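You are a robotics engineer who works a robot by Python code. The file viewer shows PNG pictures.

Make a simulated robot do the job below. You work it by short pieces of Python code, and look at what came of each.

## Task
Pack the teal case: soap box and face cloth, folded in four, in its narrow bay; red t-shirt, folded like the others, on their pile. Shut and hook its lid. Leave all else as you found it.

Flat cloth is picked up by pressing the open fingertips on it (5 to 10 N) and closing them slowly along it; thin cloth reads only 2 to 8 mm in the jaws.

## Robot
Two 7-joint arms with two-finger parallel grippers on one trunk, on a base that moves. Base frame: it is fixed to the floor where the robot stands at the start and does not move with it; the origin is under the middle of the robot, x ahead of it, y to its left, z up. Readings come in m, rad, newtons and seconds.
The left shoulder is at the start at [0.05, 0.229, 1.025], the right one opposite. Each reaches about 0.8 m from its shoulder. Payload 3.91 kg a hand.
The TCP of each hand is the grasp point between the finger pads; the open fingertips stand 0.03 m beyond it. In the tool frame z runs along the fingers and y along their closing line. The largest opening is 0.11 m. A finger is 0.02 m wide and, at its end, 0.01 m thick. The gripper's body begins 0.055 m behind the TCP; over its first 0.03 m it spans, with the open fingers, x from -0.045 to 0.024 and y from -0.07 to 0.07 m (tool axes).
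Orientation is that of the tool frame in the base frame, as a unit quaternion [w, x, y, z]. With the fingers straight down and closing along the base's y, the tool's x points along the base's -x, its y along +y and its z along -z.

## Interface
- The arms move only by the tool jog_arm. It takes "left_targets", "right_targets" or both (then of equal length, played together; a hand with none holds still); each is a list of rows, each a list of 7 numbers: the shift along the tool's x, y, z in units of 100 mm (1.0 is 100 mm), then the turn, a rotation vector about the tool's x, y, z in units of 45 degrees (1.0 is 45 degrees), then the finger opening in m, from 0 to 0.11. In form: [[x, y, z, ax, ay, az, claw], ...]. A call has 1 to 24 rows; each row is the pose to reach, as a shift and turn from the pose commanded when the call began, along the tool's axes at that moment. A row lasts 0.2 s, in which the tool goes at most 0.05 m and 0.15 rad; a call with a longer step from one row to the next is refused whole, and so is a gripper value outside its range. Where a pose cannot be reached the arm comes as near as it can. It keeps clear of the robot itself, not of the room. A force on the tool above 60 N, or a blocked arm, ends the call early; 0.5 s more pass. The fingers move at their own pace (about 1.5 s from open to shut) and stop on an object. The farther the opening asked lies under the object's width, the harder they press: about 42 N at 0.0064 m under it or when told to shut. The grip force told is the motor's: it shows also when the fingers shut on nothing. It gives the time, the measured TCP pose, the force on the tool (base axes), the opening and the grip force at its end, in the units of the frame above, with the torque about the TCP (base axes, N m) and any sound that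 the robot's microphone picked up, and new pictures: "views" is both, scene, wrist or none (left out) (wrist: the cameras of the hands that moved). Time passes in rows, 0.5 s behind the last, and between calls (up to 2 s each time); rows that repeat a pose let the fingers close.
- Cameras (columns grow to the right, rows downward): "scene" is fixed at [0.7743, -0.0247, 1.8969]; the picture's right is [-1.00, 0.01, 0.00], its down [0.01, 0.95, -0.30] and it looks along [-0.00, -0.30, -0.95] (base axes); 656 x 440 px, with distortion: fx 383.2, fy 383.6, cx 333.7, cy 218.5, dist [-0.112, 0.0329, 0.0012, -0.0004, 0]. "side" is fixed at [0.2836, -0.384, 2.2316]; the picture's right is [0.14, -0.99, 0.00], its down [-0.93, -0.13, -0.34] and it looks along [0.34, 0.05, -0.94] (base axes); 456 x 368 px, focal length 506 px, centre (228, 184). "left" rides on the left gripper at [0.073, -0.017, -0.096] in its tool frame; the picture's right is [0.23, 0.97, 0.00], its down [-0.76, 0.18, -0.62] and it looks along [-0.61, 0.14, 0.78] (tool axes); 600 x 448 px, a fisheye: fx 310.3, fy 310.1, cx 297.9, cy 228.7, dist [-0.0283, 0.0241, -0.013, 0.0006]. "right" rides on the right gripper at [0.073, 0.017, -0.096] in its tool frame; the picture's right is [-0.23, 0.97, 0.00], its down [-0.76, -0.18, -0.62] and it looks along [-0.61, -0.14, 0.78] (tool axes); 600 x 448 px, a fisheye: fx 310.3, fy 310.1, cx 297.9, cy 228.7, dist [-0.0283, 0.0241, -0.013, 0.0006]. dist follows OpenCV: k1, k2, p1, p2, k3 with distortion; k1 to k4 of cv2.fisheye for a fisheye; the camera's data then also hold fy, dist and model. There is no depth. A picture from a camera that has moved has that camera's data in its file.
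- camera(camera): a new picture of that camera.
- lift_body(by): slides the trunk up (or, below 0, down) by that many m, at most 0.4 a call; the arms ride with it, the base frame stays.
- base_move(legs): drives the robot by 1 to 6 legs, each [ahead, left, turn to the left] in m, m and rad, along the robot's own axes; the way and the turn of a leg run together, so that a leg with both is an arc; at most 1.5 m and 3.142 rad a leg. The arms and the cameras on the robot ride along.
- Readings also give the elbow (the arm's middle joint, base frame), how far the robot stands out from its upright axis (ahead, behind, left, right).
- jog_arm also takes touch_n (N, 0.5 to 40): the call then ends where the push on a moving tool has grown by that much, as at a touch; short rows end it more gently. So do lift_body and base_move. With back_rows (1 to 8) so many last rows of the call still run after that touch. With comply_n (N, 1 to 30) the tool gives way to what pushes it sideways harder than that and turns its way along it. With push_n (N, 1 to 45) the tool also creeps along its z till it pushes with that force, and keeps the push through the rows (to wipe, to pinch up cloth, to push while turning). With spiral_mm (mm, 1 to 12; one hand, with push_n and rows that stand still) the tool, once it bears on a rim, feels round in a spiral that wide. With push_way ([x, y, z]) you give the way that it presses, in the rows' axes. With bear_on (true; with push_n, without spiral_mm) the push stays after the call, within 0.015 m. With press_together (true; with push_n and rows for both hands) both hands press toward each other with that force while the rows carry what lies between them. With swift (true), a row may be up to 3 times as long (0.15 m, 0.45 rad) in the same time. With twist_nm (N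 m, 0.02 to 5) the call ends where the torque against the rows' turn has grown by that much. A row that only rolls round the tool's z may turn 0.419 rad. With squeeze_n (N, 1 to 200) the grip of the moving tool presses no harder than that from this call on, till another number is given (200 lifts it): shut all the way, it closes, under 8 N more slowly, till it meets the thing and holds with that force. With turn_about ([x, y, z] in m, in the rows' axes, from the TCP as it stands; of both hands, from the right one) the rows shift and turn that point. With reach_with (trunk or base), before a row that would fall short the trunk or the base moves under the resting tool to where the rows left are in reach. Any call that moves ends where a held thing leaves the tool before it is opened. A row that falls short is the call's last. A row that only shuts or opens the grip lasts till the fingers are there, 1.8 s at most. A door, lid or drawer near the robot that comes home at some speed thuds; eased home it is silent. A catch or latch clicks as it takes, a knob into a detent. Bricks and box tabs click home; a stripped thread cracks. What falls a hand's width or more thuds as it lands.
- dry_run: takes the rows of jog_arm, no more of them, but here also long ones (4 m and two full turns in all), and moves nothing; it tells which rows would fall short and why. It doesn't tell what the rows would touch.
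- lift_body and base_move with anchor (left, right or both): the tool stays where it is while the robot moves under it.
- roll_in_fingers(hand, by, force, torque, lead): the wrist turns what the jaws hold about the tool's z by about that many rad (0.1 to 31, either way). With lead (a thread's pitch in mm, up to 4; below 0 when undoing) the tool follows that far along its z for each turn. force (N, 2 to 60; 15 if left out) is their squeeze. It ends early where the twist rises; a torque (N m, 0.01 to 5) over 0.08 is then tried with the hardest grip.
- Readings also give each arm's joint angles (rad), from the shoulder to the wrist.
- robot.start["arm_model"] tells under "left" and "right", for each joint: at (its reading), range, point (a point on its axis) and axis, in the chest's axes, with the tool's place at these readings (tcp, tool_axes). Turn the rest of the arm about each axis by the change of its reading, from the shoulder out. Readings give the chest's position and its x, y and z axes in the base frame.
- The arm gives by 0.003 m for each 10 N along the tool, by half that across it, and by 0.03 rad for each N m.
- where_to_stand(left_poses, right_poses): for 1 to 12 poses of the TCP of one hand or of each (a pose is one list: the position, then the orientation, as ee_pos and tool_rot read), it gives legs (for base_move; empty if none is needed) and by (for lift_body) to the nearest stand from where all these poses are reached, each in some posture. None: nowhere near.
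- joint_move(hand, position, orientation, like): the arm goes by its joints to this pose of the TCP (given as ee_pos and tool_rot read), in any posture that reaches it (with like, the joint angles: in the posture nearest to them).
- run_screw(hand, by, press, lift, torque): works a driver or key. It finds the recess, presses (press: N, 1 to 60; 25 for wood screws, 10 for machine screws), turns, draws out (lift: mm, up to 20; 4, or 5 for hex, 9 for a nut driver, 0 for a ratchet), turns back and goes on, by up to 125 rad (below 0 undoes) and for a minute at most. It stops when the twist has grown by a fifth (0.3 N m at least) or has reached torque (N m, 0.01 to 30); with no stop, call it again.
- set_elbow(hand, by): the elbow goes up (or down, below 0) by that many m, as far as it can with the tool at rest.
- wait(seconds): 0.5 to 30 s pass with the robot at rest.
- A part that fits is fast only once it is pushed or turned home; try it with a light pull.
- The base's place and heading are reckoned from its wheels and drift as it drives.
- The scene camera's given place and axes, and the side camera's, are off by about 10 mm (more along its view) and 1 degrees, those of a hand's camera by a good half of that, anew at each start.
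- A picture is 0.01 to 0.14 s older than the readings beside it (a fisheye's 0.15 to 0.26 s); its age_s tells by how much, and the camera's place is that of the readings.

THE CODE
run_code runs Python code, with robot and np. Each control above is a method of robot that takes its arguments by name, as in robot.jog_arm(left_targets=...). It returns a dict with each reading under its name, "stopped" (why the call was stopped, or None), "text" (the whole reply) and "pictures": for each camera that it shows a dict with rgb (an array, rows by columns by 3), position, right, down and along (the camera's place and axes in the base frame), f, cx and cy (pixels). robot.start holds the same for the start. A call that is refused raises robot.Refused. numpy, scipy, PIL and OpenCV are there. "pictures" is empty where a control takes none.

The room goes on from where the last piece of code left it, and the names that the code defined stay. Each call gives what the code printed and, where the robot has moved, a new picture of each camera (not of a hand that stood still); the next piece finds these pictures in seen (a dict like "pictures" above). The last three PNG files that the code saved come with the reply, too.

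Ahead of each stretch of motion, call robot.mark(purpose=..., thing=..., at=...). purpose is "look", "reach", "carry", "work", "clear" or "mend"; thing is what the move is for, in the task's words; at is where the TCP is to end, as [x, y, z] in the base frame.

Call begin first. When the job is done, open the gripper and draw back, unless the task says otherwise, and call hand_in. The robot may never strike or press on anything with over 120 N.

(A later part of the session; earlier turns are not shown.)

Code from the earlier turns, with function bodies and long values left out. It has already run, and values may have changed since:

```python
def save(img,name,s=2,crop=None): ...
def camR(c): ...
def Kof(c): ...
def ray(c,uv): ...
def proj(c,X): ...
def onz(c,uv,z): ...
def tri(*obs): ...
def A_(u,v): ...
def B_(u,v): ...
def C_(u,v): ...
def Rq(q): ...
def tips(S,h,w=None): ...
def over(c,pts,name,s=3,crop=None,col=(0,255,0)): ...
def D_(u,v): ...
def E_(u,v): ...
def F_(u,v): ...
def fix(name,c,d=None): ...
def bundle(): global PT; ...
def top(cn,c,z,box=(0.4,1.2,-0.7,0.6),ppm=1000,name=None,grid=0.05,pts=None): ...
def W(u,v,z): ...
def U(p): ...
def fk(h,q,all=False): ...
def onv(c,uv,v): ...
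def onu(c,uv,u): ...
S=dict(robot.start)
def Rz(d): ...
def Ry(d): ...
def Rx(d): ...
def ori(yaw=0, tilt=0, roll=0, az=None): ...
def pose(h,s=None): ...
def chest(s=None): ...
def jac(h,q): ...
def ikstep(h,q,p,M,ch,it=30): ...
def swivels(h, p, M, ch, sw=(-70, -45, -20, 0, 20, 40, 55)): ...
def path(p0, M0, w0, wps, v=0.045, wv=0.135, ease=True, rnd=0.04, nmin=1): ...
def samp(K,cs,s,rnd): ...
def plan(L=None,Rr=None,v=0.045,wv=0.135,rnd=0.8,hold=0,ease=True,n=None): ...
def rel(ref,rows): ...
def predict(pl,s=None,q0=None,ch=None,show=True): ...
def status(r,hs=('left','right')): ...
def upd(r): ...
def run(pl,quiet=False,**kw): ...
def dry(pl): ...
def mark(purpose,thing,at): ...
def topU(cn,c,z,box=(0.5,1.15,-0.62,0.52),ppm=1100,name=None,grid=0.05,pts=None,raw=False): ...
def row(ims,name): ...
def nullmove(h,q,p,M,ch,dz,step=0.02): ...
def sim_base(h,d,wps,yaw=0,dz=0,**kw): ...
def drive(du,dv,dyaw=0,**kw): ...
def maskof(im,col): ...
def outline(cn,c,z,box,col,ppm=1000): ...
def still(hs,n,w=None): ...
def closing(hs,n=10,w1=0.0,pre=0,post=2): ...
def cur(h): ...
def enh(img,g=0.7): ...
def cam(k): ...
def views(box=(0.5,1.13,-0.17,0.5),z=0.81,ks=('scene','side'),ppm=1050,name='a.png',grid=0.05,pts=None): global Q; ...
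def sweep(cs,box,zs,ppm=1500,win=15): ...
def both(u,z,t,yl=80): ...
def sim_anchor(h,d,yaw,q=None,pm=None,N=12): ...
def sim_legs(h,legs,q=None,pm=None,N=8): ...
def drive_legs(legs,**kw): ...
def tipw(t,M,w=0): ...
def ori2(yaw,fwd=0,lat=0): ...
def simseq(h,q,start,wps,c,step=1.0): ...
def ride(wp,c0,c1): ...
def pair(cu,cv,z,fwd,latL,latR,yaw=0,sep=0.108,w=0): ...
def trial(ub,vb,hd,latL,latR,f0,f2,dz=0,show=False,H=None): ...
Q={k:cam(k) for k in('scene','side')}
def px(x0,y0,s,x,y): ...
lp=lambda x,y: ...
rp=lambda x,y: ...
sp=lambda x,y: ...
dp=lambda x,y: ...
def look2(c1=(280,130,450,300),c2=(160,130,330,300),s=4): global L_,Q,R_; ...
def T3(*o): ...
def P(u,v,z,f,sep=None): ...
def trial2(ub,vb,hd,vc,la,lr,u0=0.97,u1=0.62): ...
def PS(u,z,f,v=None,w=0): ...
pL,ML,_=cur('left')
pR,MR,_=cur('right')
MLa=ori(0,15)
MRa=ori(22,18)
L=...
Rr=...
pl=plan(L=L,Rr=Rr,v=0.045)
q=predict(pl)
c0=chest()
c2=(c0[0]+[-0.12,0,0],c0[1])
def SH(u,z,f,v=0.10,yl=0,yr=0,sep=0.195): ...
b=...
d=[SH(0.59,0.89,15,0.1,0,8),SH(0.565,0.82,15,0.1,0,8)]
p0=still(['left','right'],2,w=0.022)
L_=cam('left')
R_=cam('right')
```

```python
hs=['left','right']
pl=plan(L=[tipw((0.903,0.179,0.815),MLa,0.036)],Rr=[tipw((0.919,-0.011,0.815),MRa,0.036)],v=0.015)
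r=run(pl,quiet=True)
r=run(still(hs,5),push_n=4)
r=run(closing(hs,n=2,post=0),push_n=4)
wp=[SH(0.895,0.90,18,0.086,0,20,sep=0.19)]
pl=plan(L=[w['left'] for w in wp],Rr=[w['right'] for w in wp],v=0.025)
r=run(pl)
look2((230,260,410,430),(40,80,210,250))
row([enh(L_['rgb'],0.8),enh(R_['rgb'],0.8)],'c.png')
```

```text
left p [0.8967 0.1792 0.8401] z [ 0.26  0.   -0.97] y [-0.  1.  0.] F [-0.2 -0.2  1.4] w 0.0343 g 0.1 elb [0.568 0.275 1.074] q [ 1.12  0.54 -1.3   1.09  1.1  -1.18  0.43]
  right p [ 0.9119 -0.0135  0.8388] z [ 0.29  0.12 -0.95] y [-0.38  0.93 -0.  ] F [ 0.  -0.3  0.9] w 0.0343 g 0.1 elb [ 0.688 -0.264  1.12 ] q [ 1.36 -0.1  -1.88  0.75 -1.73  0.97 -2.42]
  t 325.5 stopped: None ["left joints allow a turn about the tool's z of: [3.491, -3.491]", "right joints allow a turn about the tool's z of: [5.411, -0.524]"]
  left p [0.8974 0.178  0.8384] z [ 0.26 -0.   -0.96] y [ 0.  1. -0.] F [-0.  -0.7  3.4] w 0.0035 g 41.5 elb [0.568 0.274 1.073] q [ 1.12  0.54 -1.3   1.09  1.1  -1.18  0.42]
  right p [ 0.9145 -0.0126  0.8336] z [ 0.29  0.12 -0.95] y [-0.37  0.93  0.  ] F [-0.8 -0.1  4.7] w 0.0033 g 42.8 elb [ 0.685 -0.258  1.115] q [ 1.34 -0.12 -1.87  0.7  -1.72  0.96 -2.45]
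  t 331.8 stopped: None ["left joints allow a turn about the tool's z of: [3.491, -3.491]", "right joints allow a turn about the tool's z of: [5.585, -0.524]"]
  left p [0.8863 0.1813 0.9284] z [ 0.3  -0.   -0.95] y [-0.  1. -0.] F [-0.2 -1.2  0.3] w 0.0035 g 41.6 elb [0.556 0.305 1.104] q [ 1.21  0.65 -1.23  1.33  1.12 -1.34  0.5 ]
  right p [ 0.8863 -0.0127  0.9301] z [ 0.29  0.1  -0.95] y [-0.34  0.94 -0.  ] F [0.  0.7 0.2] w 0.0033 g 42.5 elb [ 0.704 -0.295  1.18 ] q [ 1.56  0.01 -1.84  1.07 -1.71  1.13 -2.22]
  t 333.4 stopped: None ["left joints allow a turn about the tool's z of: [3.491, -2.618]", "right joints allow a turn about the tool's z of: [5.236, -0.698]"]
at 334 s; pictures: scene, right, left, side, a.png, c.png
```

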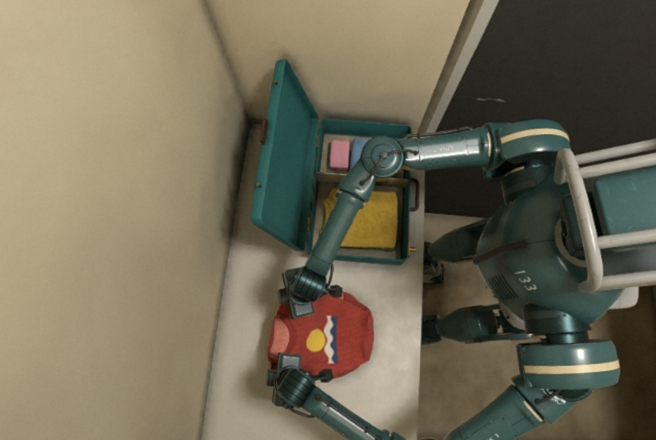

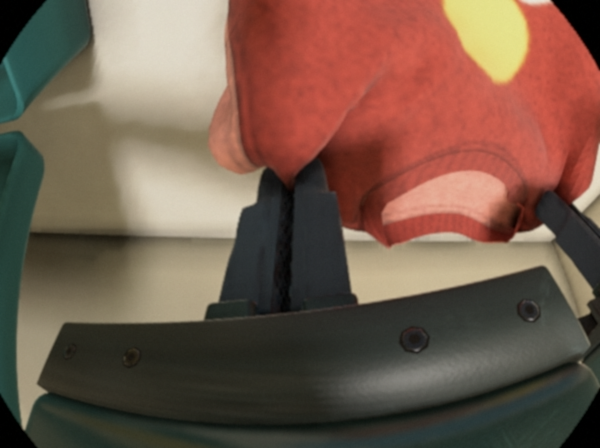

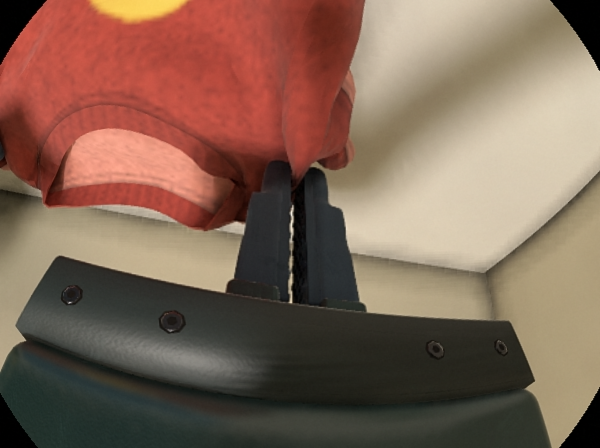

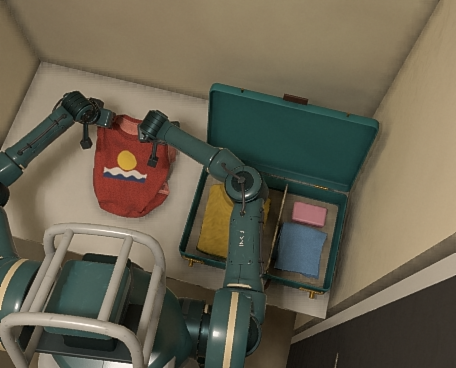

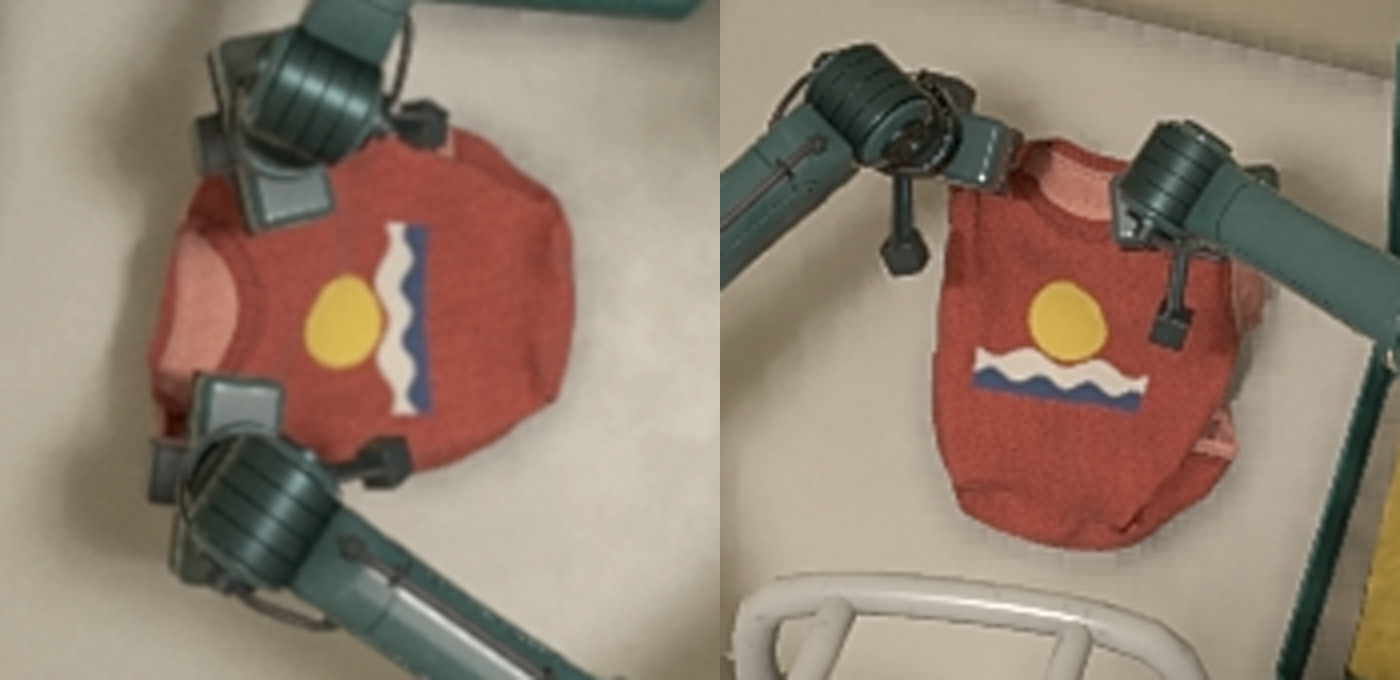

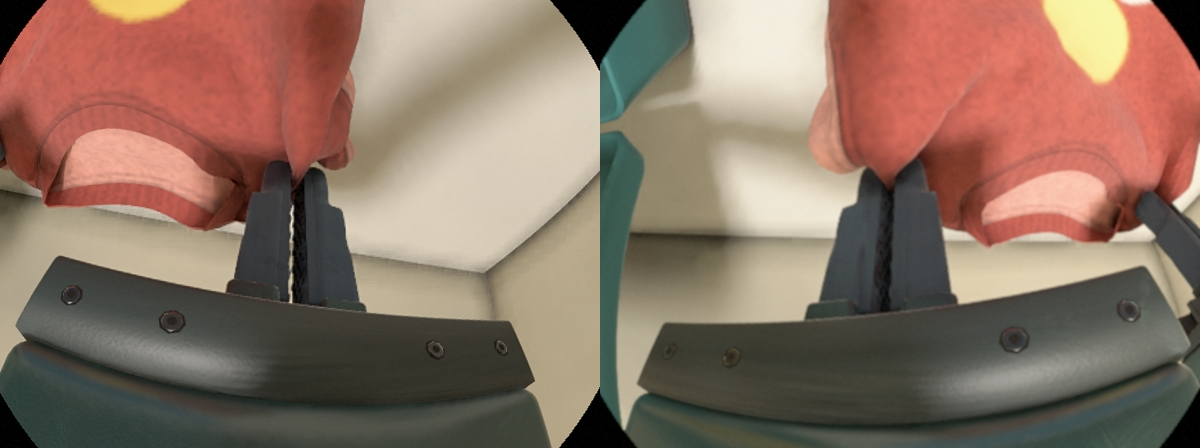

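```python
sp_=0.18
wp=[SH(0.87,1.05,24,0.095,0,16,sp_),SH(0.90,1.22,35,0.10,0,12,sp_),SH(0.99,1.255,45,0.10,0,12,sp_)]
pl=plan(L=[w['left'] for w in wp],Rr=[w['right'] for w in wp],v=0.04);predict(pl)
mark('mend','red t-shirt',(0.97,0.10,1.276))
r=run(pl)
look2((170,240,370,440),(20,0,220,200),3.5)
row([enh(L_['rgb'],0.8),enh(R_['rgb'],0.8)],'c.png')
```

```text
left pred n=12 err 0.0000 elbow v[0.266 0.335] zmin 1.11 end [0.594 0.266 1.247] q [ 1.74  0.49 -1.05  1.03  1.1  -1.42  0.32] margin [1.23 0.89 1.35 0.93 1.63 0.37 2.42]
right pred n=12 err 0.0001 elbow v[-0.307 -0.247] zmin 1.19 end [ 0.659 -0.247  1.322] q [ 2.03 -0.16 -1.65  0.63 -1.71  1.26 -2.38] margin [0.91 0.24 0.74 0.59 1.15 0.59 0.62]
  left p [0.9716 0.1907 1.2761] z [ 0.7  -0.   -0.71] y [0. 1. 0.] F [-0.1 -0.5  0.5] w 0.0035 g 42.3 elb [0.595 0.262 1.249] q [ 1.75  0.48 -1.06  0.99  1.12 -1.41  0.3 ]
  right p [0.9703 0.0061 1.2765] z [ 0.69  0.14 -0.71] y [-0.21  0.98 -0.01] F [-0.1 -0.3  0.8] w 0.0033 g 41.3 elb [ 0.657 -0.244  1.32 ] q [ 2.03 -0.18 -1.64  0.6  -1.71  1.26 -2.4 ]
  t 337.3 stopped: None ["left joints allow a turn about the tool's z of: [3.316, -2.793]", "right joints allow a turn about the tool's z of: [5.411, -0.524]"]
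at 339 s; pictures: scene, right, left, side, a.png, c.png
```

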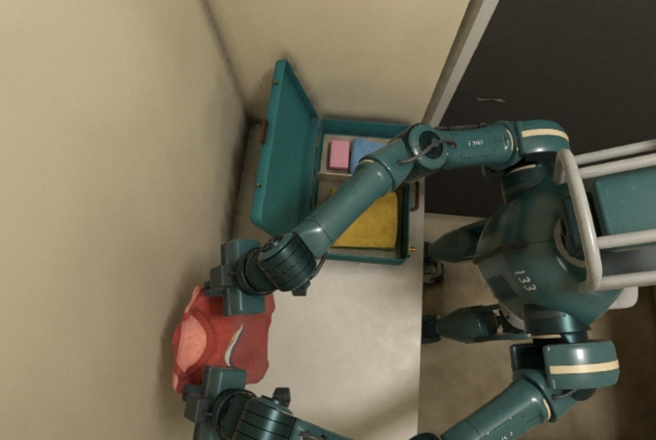

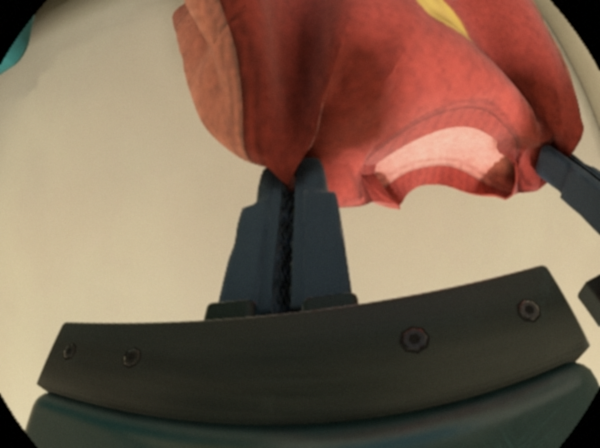

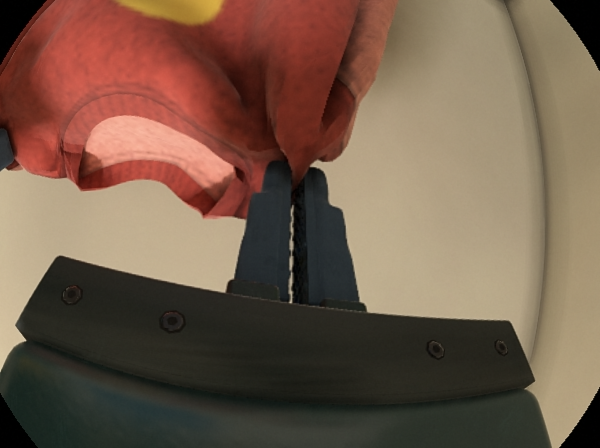

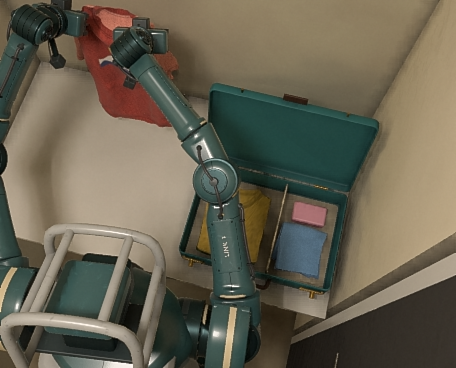

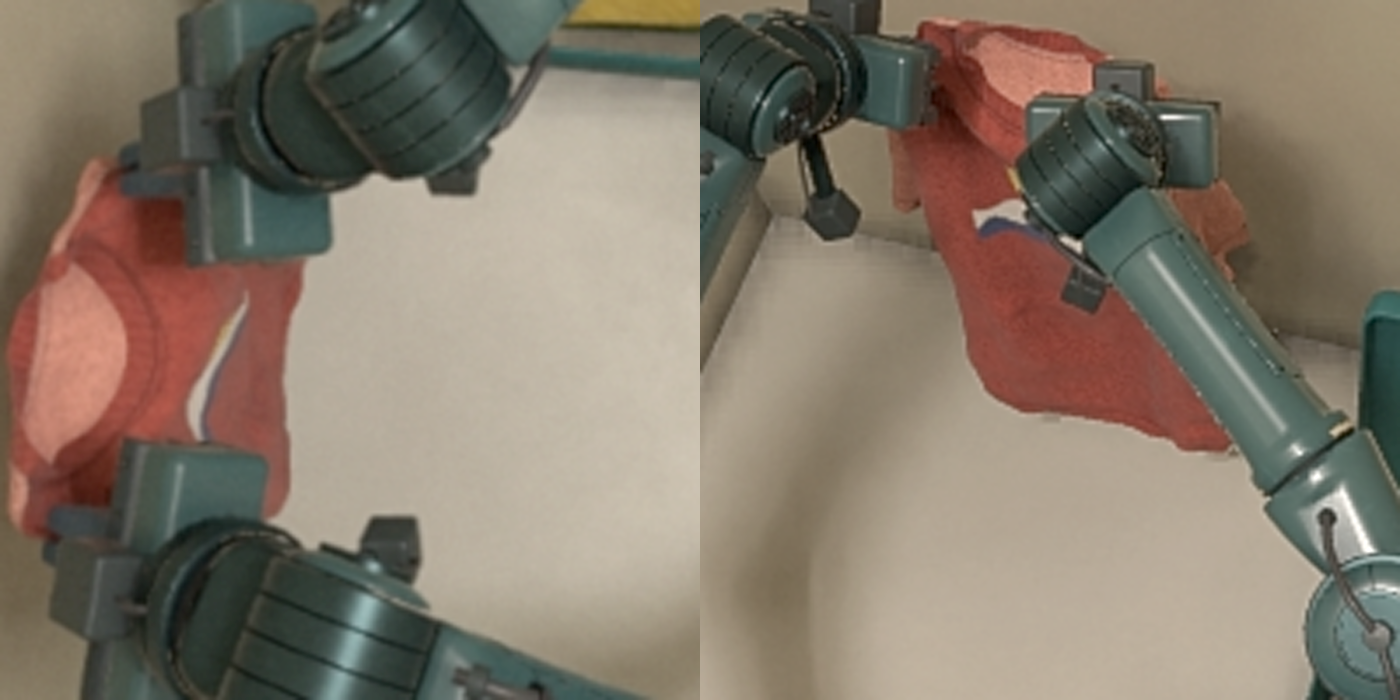

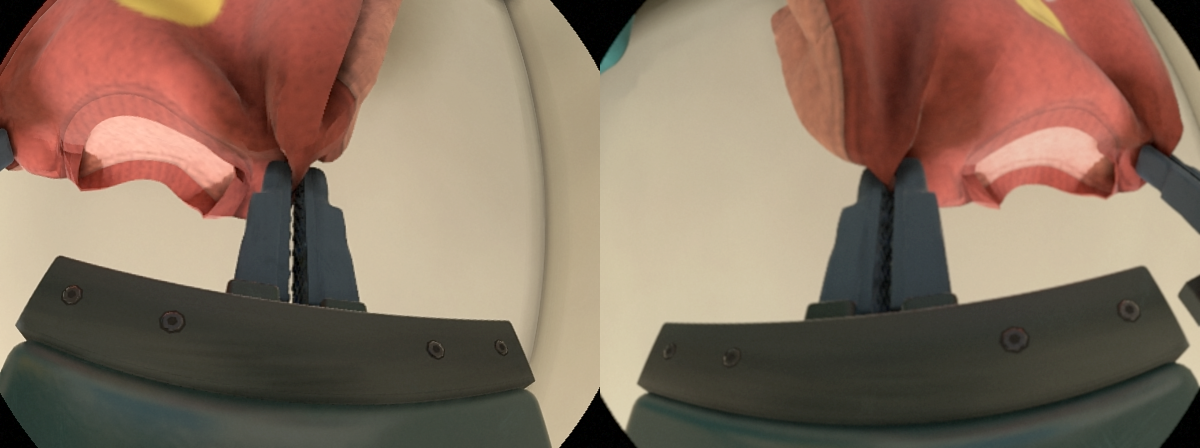

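```python
C={'left':fix('left',L_),'right':fix('right',R_),'scene':fix('scene',Q['scene']),'side':fix('side',Q['side'])}
save(enh(Q['side']['rgb'],0.75),'b.png',8,(65,0,195,140))
save(enh(Q['scene']['rgb'],0.75),'a.png',8,(165,270,290,410))
for z in(0.81,0.84,0.87,0.9):
    print(z,U(onz(C['side'],[(108,114),(120,118),(145,122),(168,128)],z)).round(3).tolist(),U(onz(C['scene'],[(266,380),(269,360),(268,335),(274,310)],z)).round(3).tolist())
print(S['left_force'],S['right_force'])
```

```text
0.81 [[0.973, 0.202, 0.81], [0.969, 0.16, 0.81], [0.975, 0.08, 0.81], [0.974, 0.004, 0.81]] [[0.95, 0.201, 0.81], [0.948, 0.148, 0.81], [0.959, 0.082, 0.81], [0.95, 0.012, 0.81]]
0.84 [[0.959, 0.19, 0.84], [0.955, 0.15, 0.84], [0.962, 0.071, 0.84], [0.96, -0.004, 0.84]] [[0.945, 0.197, 0.84], [0.943, 0.145, 0.84], [0.954, 0.081, 0.84], [0.946, 0.013, 0.84]]
0.87 [[0.946, 0.178, 0.87], [0.942, 0.139, 0.87], [0.948, 0.061, 0.87], [0.946, -0.011, 0.87]] [[0.94, 0.193, 0.87], [0.938, 0.143, 0.87], [0.949, 0.08, 0.87], [0.941, 0.014, 0.87]]
0.9 [[0.932, 0.167, 0.9], [0.928, 0.128, 0.9], [0.934, 0.052, 0.9], [0.933, -0.019, 0.9]] [[0.935, 0.189, 0.9], [0.933, 0.141, 0.9], [0.944, 0.08, 0.9], [0.936, 0.016, 0.9]]
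[-0.2, -0.5, 0.5] [-0.1, -0.3, 0.8]
at 339 s; pictures: b.png, a.png
```

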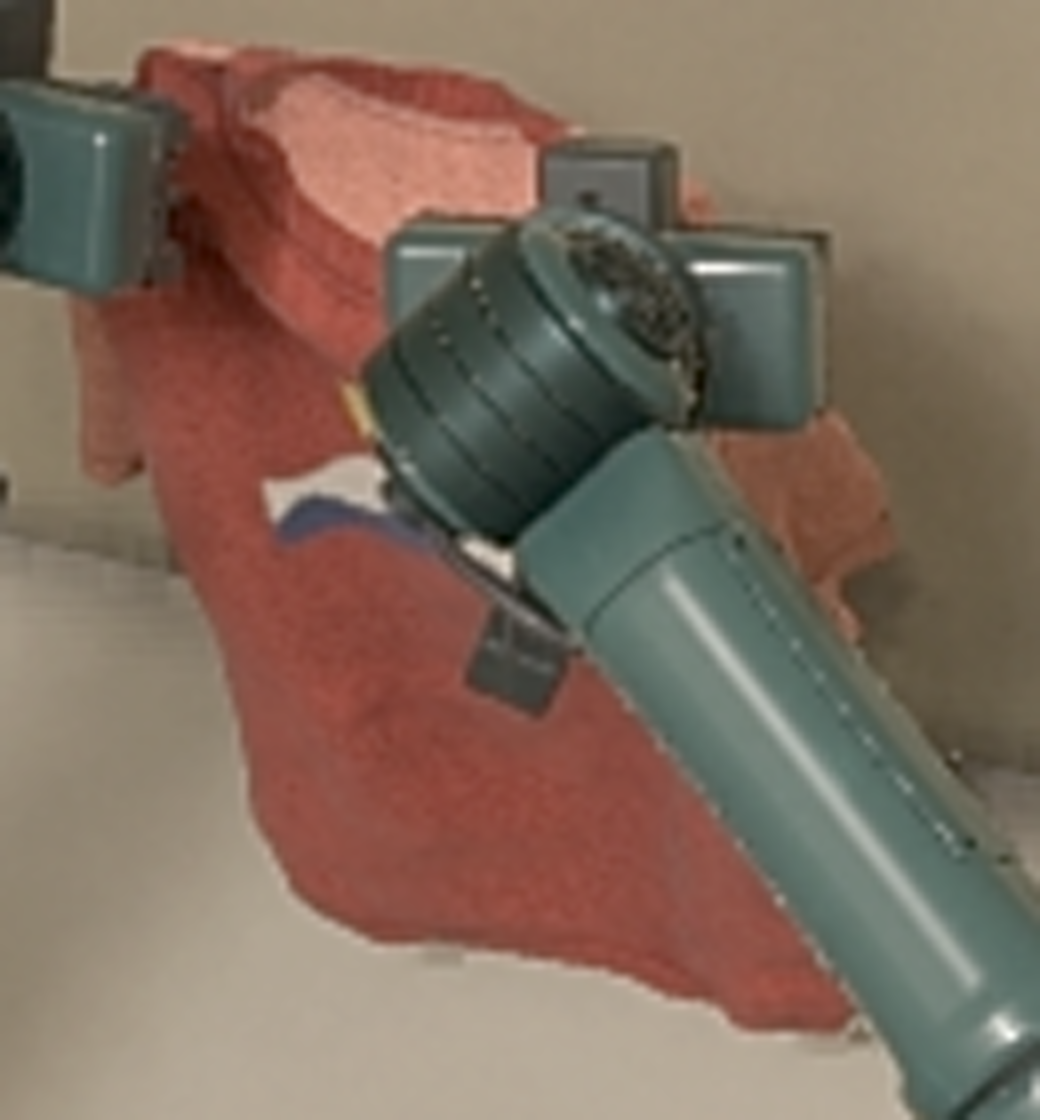

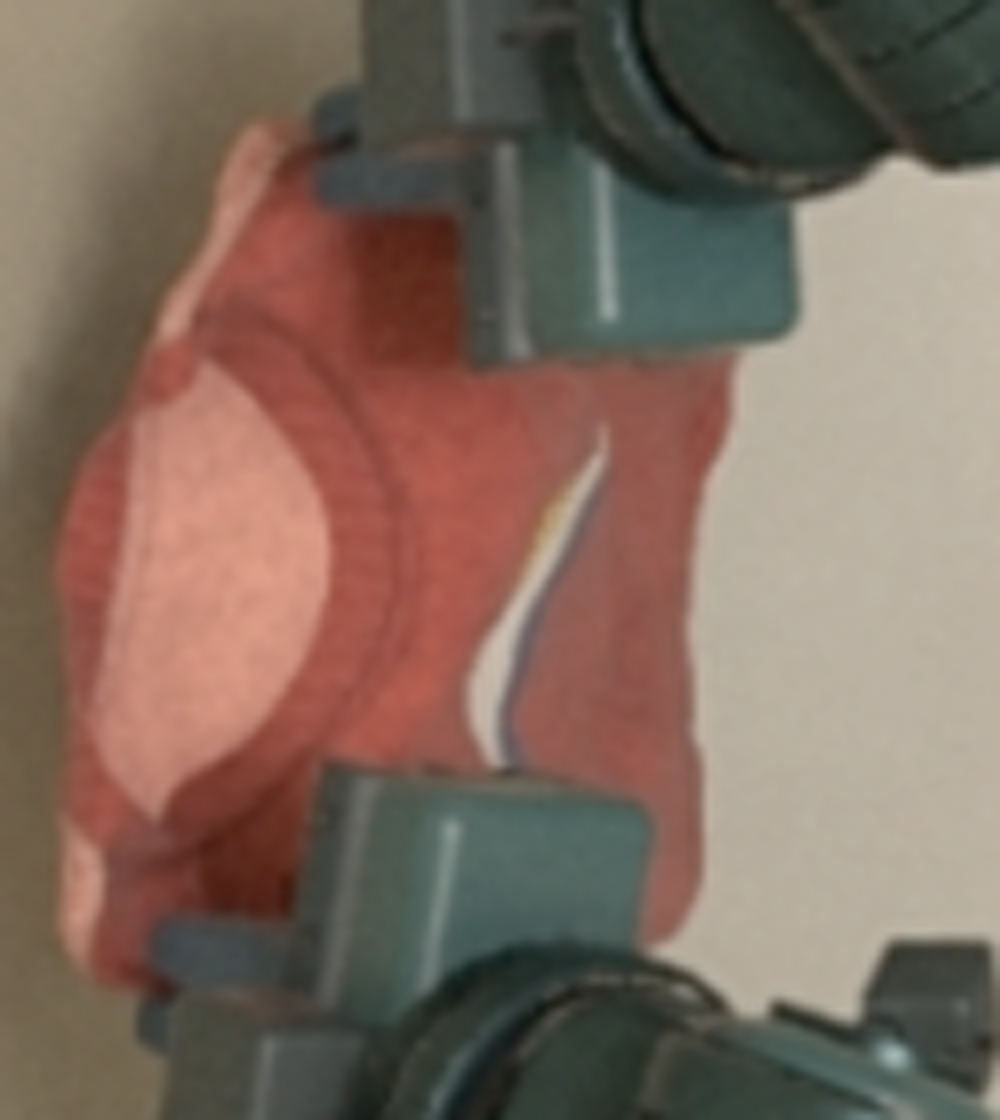

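```python
wp=[SH(1.035,1.215,55,0.10,0,12,sp_)]
pl=plan(L=[w['left'] for w in wp],Rr=[w['right'] for w in wp],v=0.025,hold=1);q=predict(pl)
rows=[SH(0.93,1.19,47,0.1,0,12,sp_),SH(0.835,1.135,38,0.1,0,11,sp_),SH(0.775,1.065,30,0.1,0,10,sp_),SH(0.735,0.995,24,0.1,0,9,sp_),SH(0.712,0.955,20,0.1,0,8,sp_),SH(0.705,0.94,19,0.1,0,8,sp_)]
pl2={h:[w[h] for w in rows] for h in('left','right')};predict(pl2,q0=q)
if q['right'][3]>0.35:
    mark('mend','red t-shirt',(0.695,0.10,0.968))
    r=run(pl,quiet=True)
    r=run(pl2,swift=True)
    views((0.55,1.12,-0.15,0.35),0.805,ppm=1280)
    L_=cam('left');R_=cam('right')
    row([enh(L_['rgb'],0.8),enh(R_['rgb'],0.8)],'c.png')
```

```text
left pred n=5 err 0.0000 elbow v[0.267 0.271] zmin 1.21 end [0.596 0.27  1.21 ] q [ 1.62  0.5  -1.07  1.06  1.   -1.14  0.37] margin [1.24 0.9  1.49 1.   1.77 0.64 2.63]
right pred n=5 err 0.0000 elbow v[-0.261 -0.250] zmin 1.29 end [ 0.676 -0.261  1.294] q [ 1.94 -0.11 -1.75  0.73 -1.88  1.03 -2.22] margin [0.95 0.25 0.82 0.61 0.98 0.78 0.65]
left pred n=6 err 0.0001 elbow v[0.330 0.397] zmin 1.14 end [0.415 0.397 1.138] q [ 1.11  1.21 -1.19  2.2   1.16 -1.39  0.84] margin [1.41 1.16 1.37 0.31 1.62 0.49 2.16]
right pred n=6 err 0.0001 elbow v[-0.315 -0.280] zmin 1.24 end [ 0.697 -0.28   1.238] q [ 1.75 -0.05 -1.85  1.73 -1.77  1.32 -1.33] margin [0.93 0.36 0.71 0.79 1.02 0.61 1.07]
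  left p [0.6961 0.1913 0.9686] z [ 0.32 -0.   -0.95] y [-0.  1. -0.] F [-0.3 -0.2  0.5] w 0.0035 g 42.1 elb [0.415 0.397 1.14 ] q [ 1.11  1.21 -1.2   2.19  1.16 -1.39  0.84]
  right p [0.6948 0.0078 0.9698] z [ 0.32  0.04 -0.95] y [-0.14  0.99 -0.01] F [-0.1 -0.   0.5] w 0.0033 g 42.3 elb [ 0.697 -0.279  1.243] q [ 1.76 -0.05 -1.87  1.73 -1.76  1.31 -1.33]
  t 342.6 stopped: None ["left joints allow a turn about the tool's z of: [3.84, -2.094]", "right joints allow a turn about the tool's z of: [4.712, -1.571]"]
at 343 s; pictures: scene, right, left, side, a.png, c.png
```

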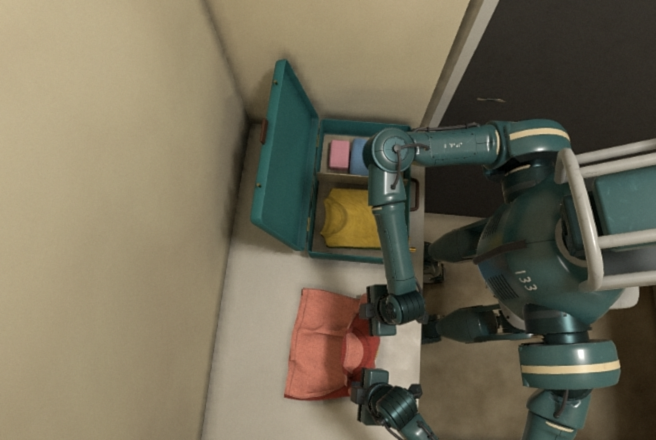

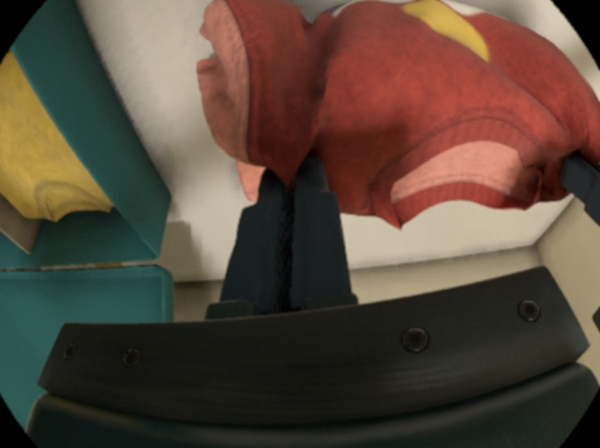

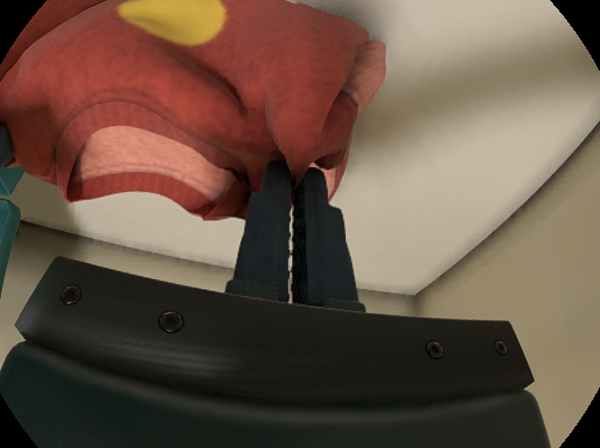

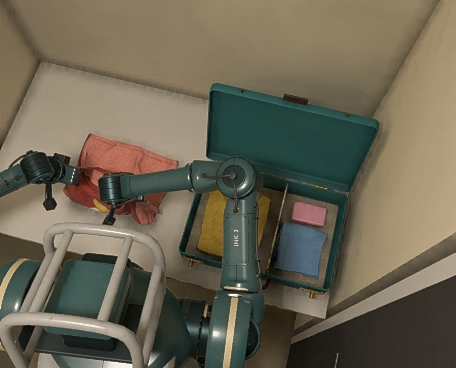

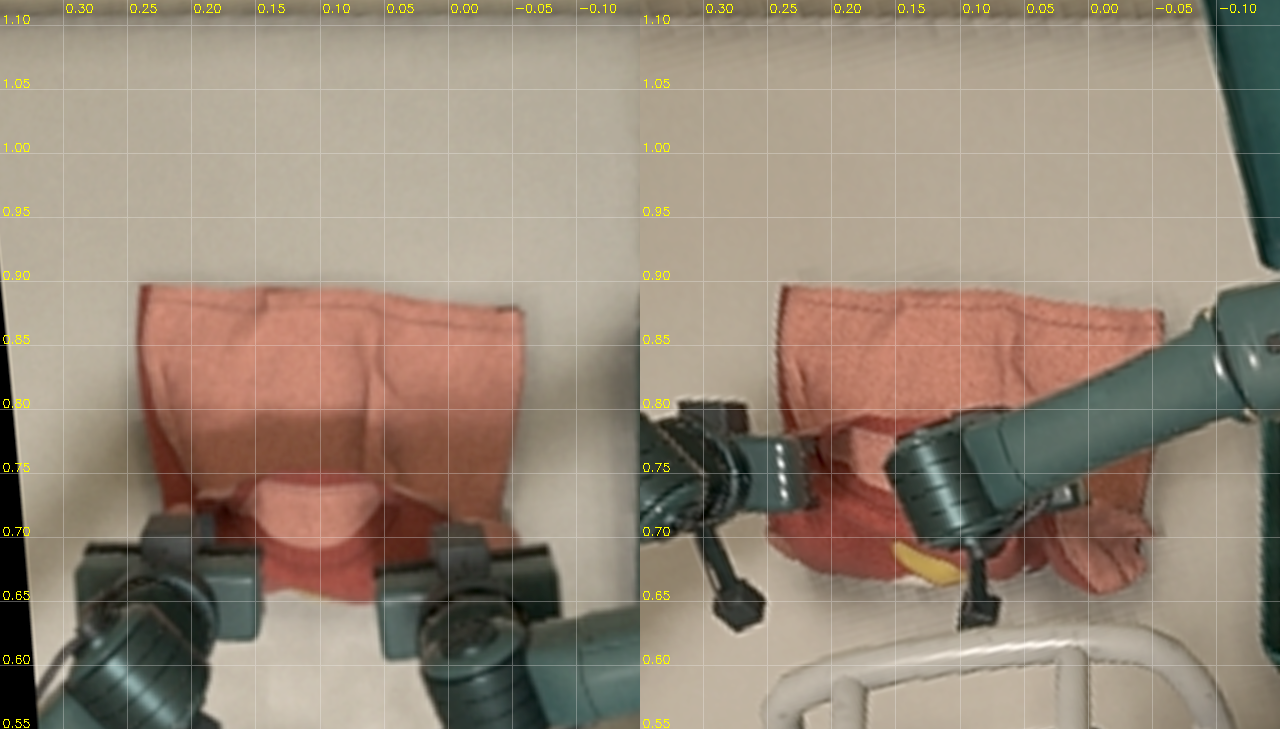

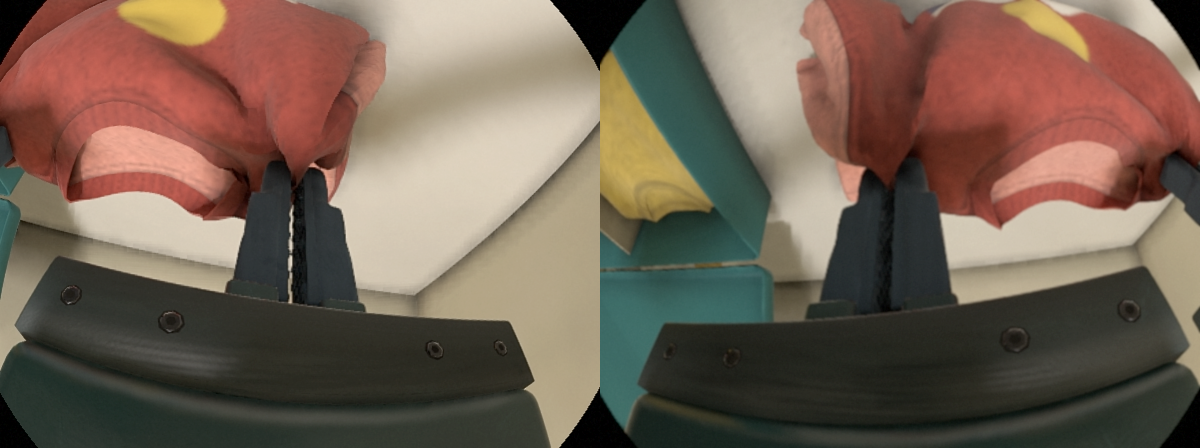

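```python
mark('mend','red t-shirt',(0.49,0.10,0.84))
r=drive(-0.16,0.0)
wp=[SH(0.52,0.875,30,0.10,0,6,sp_),SH(0.512,0.825,38,0.10,0,6,sp_+0.004)]
pl=plan(L=[w['left'] for w in wp],Rr=[w['right'] for w in wp],v=0.025);predict(pl);dry(pl)
views((0.45,1.0,-0.15,0.35),0.805,ppm=1280)
```

```text
base [ 0.16  -0.134  1.19 ] head 7.6 None
left pred n=7 err 0.0000 elbow v[0.398 0.404] zmin 1.12 end [0.199 0.402 1.121] q [ 0.67  1.33 -1.41  2.28  0.23 -0.88  1.29] margin [1.83 1.22 1.16 0.19 1.75 0.67 1.71]
right pred n=7 err 0.0000 elbow v[-0.275 -0.206] zmin 1.18 end [ 0.512 -0.206  1.178] q [ 1.57 -0.31 -2.22  1.75 -2.27  1.37 -0.76] margin [1.21 0.09 0.35 0.72 0.6  0.64 1.73]
left dry: every row is in reach
right dry: every row is in reach
at 346 s; pictures: scene, right, left, side, a.png
```

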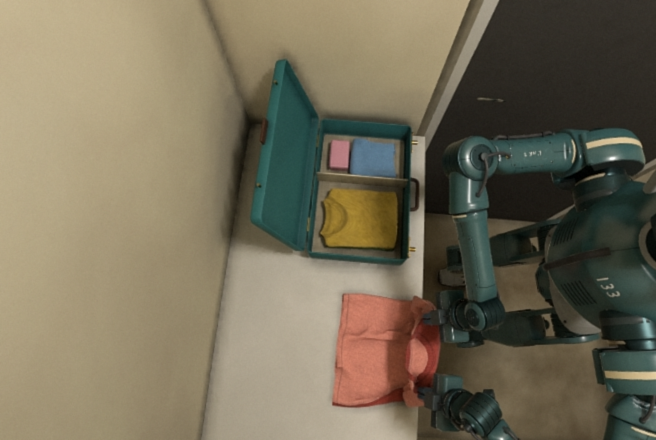

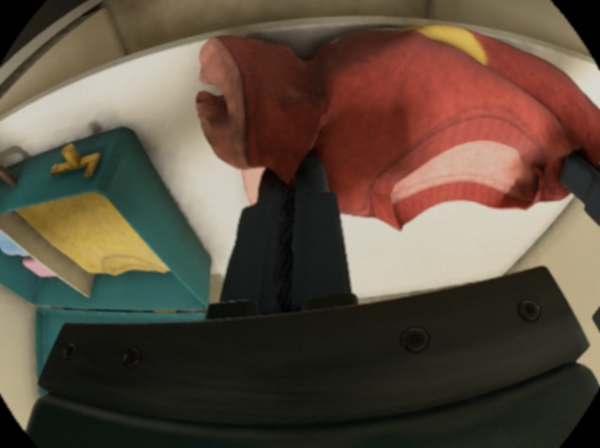

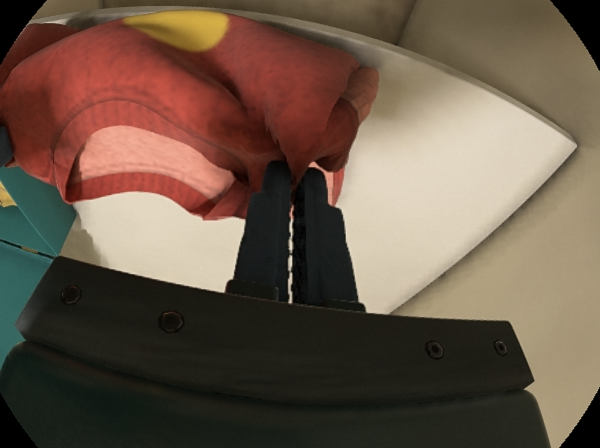

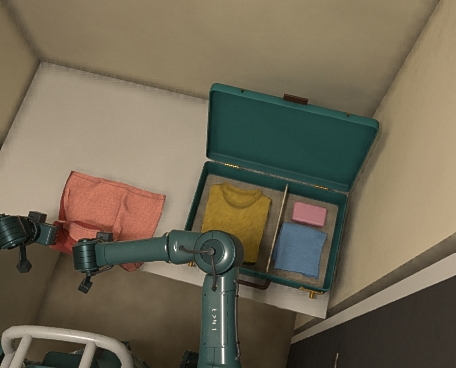

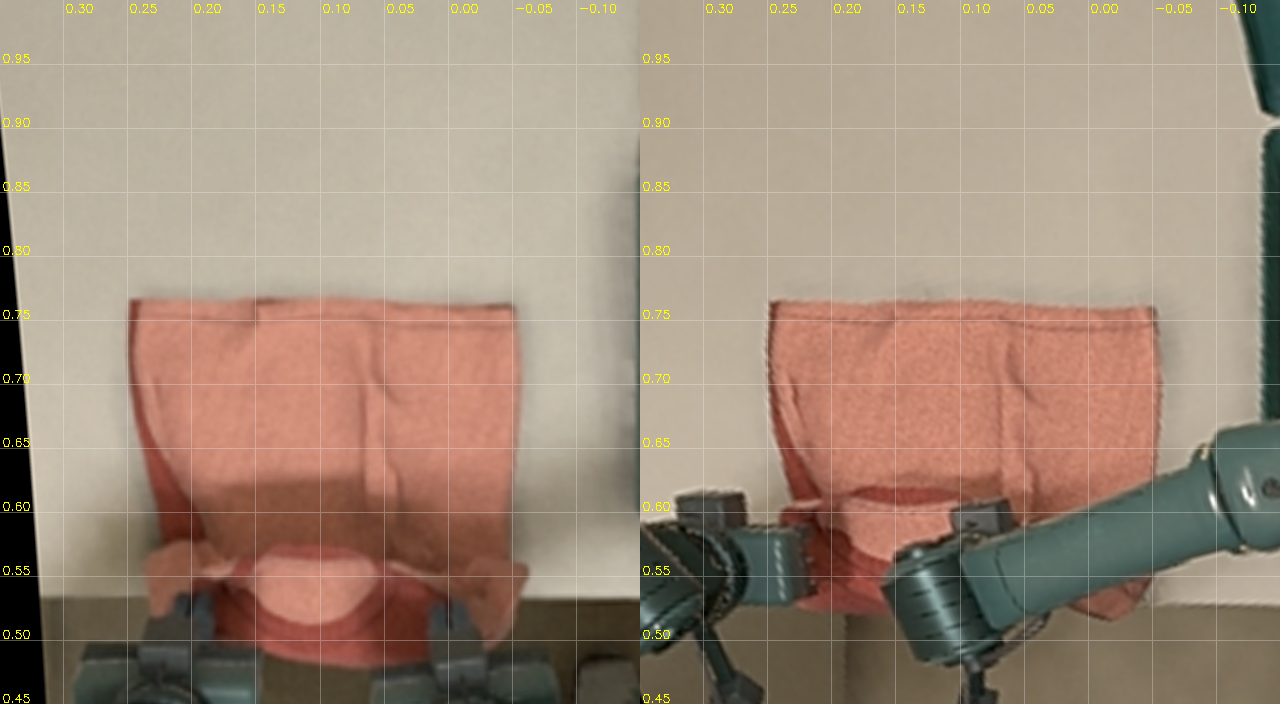

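```python
wp=[SH(0.61,0.938,21,0.10,0,8,sp_),SH(0.675,0.92,27,0.10,0,8,sp_)]
pl=plan(L=[w['left'] for w in wp],Rr=[w['right'] for w in wp],v=0.025);predict(pl)
mark('mend','red t-shirt',(0.66,0.10,0.947))
r=run(pl)
views((0.45,1.05,-0.15,0.35),0.805,ppm=1280)
L_=cam('left');R_=cam('right')
row([enh(L_['rgb'],0.8),enh(R_['rgb'],0.8)],'c.png')
```

```text
left pred n=7 err 0.0001 elbow v[0.361 0.394] zmin 1.11 end [0.328 0.361 1.111] q [ 1.12  0.94 -1.23  1.79  1.01 -1.24  0.71] margin [1.83 1.34 1.34 0.35 1.7  0.62 2.18]
right pred n=7 err 0.0002 elbow v[-0.287 -0.282] zmin 1.22 end [ 0.541 -0.284  1.219] q [ 1.69 -0.04 -1.96  1.41 -1.89  1.16 -1.57] margin [1.21 0.36 0.61 0.81 0.98 0.7  1.43]
  left p [0.6612 0.1897 0.9459] z [ 0.46  0.   -0.89] y [0. 1. 0.] F [-0.7 -0.3  0.5] w 0.0035 g 42.1 elb [0.327 0.36  1.107] q [ 1.1   0.94 -1.2   1.79  1.   -1.25  0.71]
  right p [0.6612 0.008  0.9462] z [ 0.45  0.06 -0.89] y [-0.14  0.99 -0.  ] F [-0.3 -0.3  0.7] w 0.0033 g 42.1 elb [ 0.541 -0.284  1.218] q [ 1.68 -0.04 -1.96  1.4  -1.89  1.16 -1.58]
  t 347.3 stopped: None ["left joints allow a turn about the tool's z of: [3.84, -3.491]", "right joints allow a turn about the tool's z of: [5.061, -1.396]"]
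at 348 s; pictures: scene, right, left, side, a.png, c.png
```

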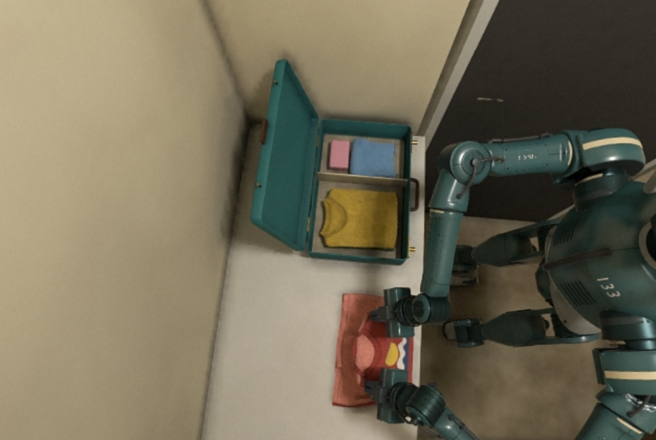

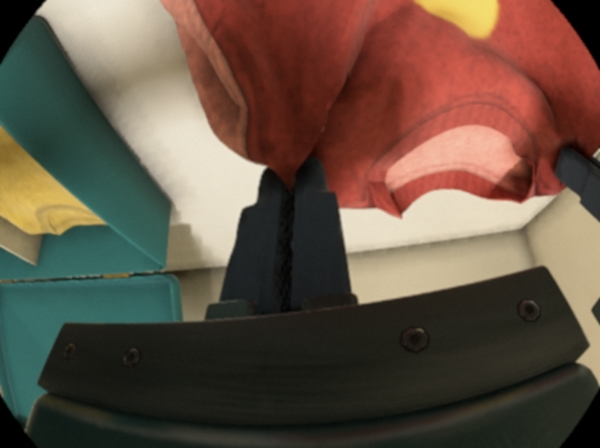

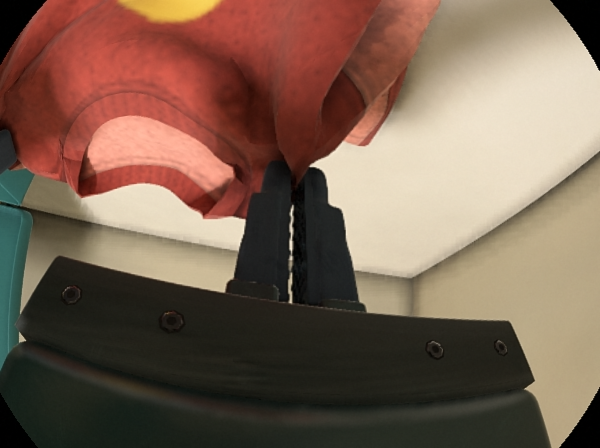

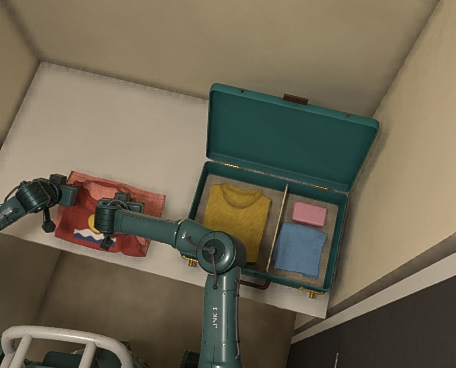

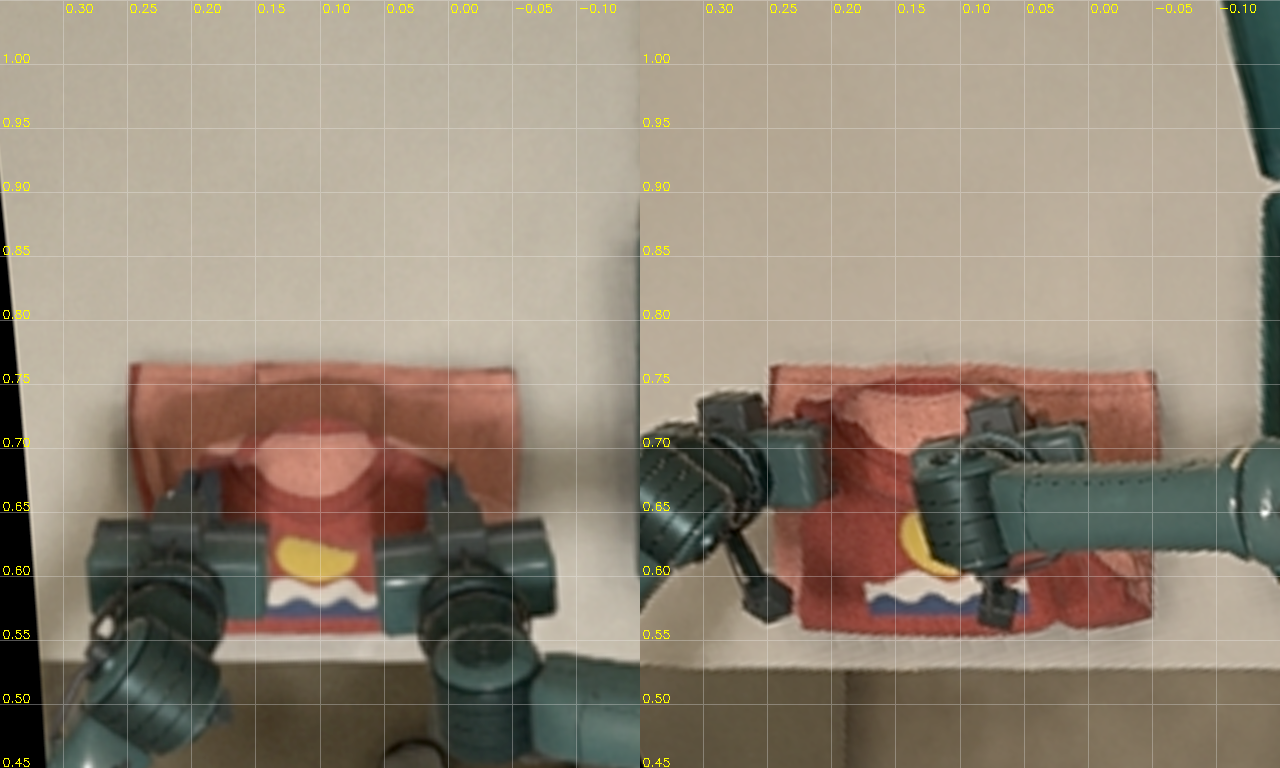

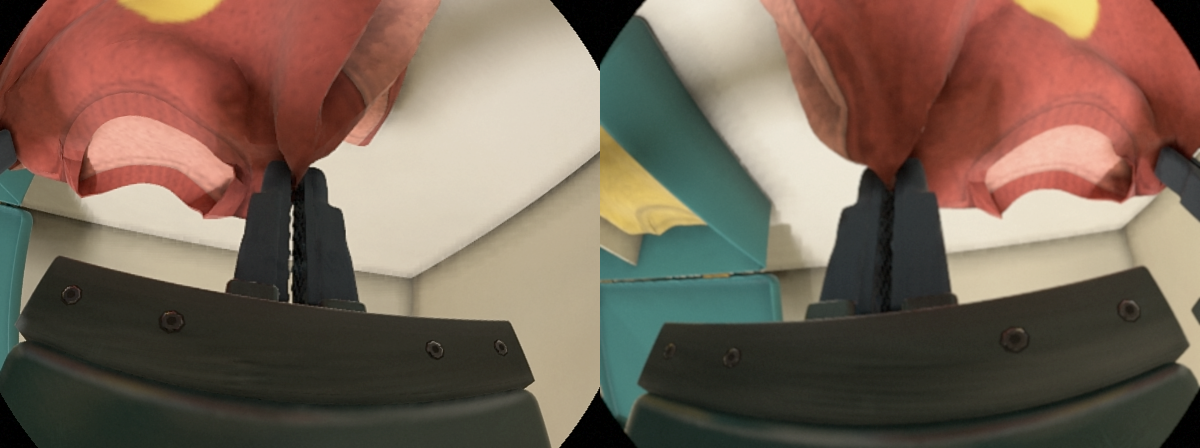

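```python
mark('mend','red t-shirt',(1.035,0.10,1.225))
wp=[SH(0.76,1.08,35,0.10,0,10,sp_),SH(0.815,1.225,43,0.10,0,12,sp_)]
pl=plan(L=[w['left'] for w in wp],Rr=[w['right'] for w in wp],v=0.04);predict(pl)
r=run(pl,quiet=True)
r=drive(0.185,0.0)
wp=[SH(1.06,1.21,55,0.10,0,12,sp_)]
pl=plan(L=[w['left'] for w in wp],Rr=[w['right'] for w in wp],v=0.02,hold=2);q=predict(pl)
if q['right'][3]>0.35 and not r['stopped']: r=run(pl)
look2((170,240,370,440),(20,0,220,200),3.5)
```

```text
left pred n=10 err 0.0000 elbow v[0.283 0.358] zmin 1.11 end [0.426 0.283 1.228] q [ 1.67  0.56 -1.05  1.16  1.11 -1.44  0.38] margin [1.29 0.96 1.38 0.74 1.75 0.56 2.31]
right pred n=10 err 0.0000 elbow v[-0.294 -0.267] zmin 1.23 end [ 0.507 -0.267  1.322] q [ 2.03 -0.1  -1.71  0.8  -1.68  1.25 -2.26] margin [0.94 0.3  0.63 0.77 0.99 0.75 0.74]
base [ 0.343 -0.135  1.188] head 7.6 None
left pred n=7 err 0.0001 elbow v[0.270 0.282] zmin 1.21 end [0.621 0.27  1.207] q [ 1.6   0.51 -1.07  1.07  0.99 -1.13  0.37] margin [1.29 0.91 1.5  1.03 1.76 0.61 2.62]
right pred n=7 err 0.0001 elbow v[-0.269 -0.261] zmin 1.30 end [ 0.699 -0.261  1.295] q [ 1.94 -0.12 -1.79  0.73 -1.86  1.01 -2.21] margin [0.95 0.28 0.78 0.69 1.   0.78 0.75]
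  left p [1.0357 0.19   1.2274] z [ 0.82 -0.   -0.58] y [ 0.  1. -0.] F [-0.4  0.2  0.6] w 0.0035 g 42.0 elb [0.622 0.269 1.206] q [ 1.6   0.51 -1.05  1.06  0.99 -1.14  0.36]
  right p [1.0348 0.0051 1.2278] z [ 0.8   0.17 -0.58] y [-0.21  0.98  0.  ] F [ 0.1 -0.5  0.4] w 0.0033 g 42.2 elb [ 0.7   -0.262  1.296] q [ 1.94 -0.12 -1.78  0.73 -1.86  1.01 -2.21]
  t 354.3 stopped: None ["left joints allow a turn about the tool's z of: [3.491, -3.665]", "right joints allow a turn about the tool's z of: [5.411, -0.698]"]
at 356 s; pictures: scene, right, left, side, a.png
```

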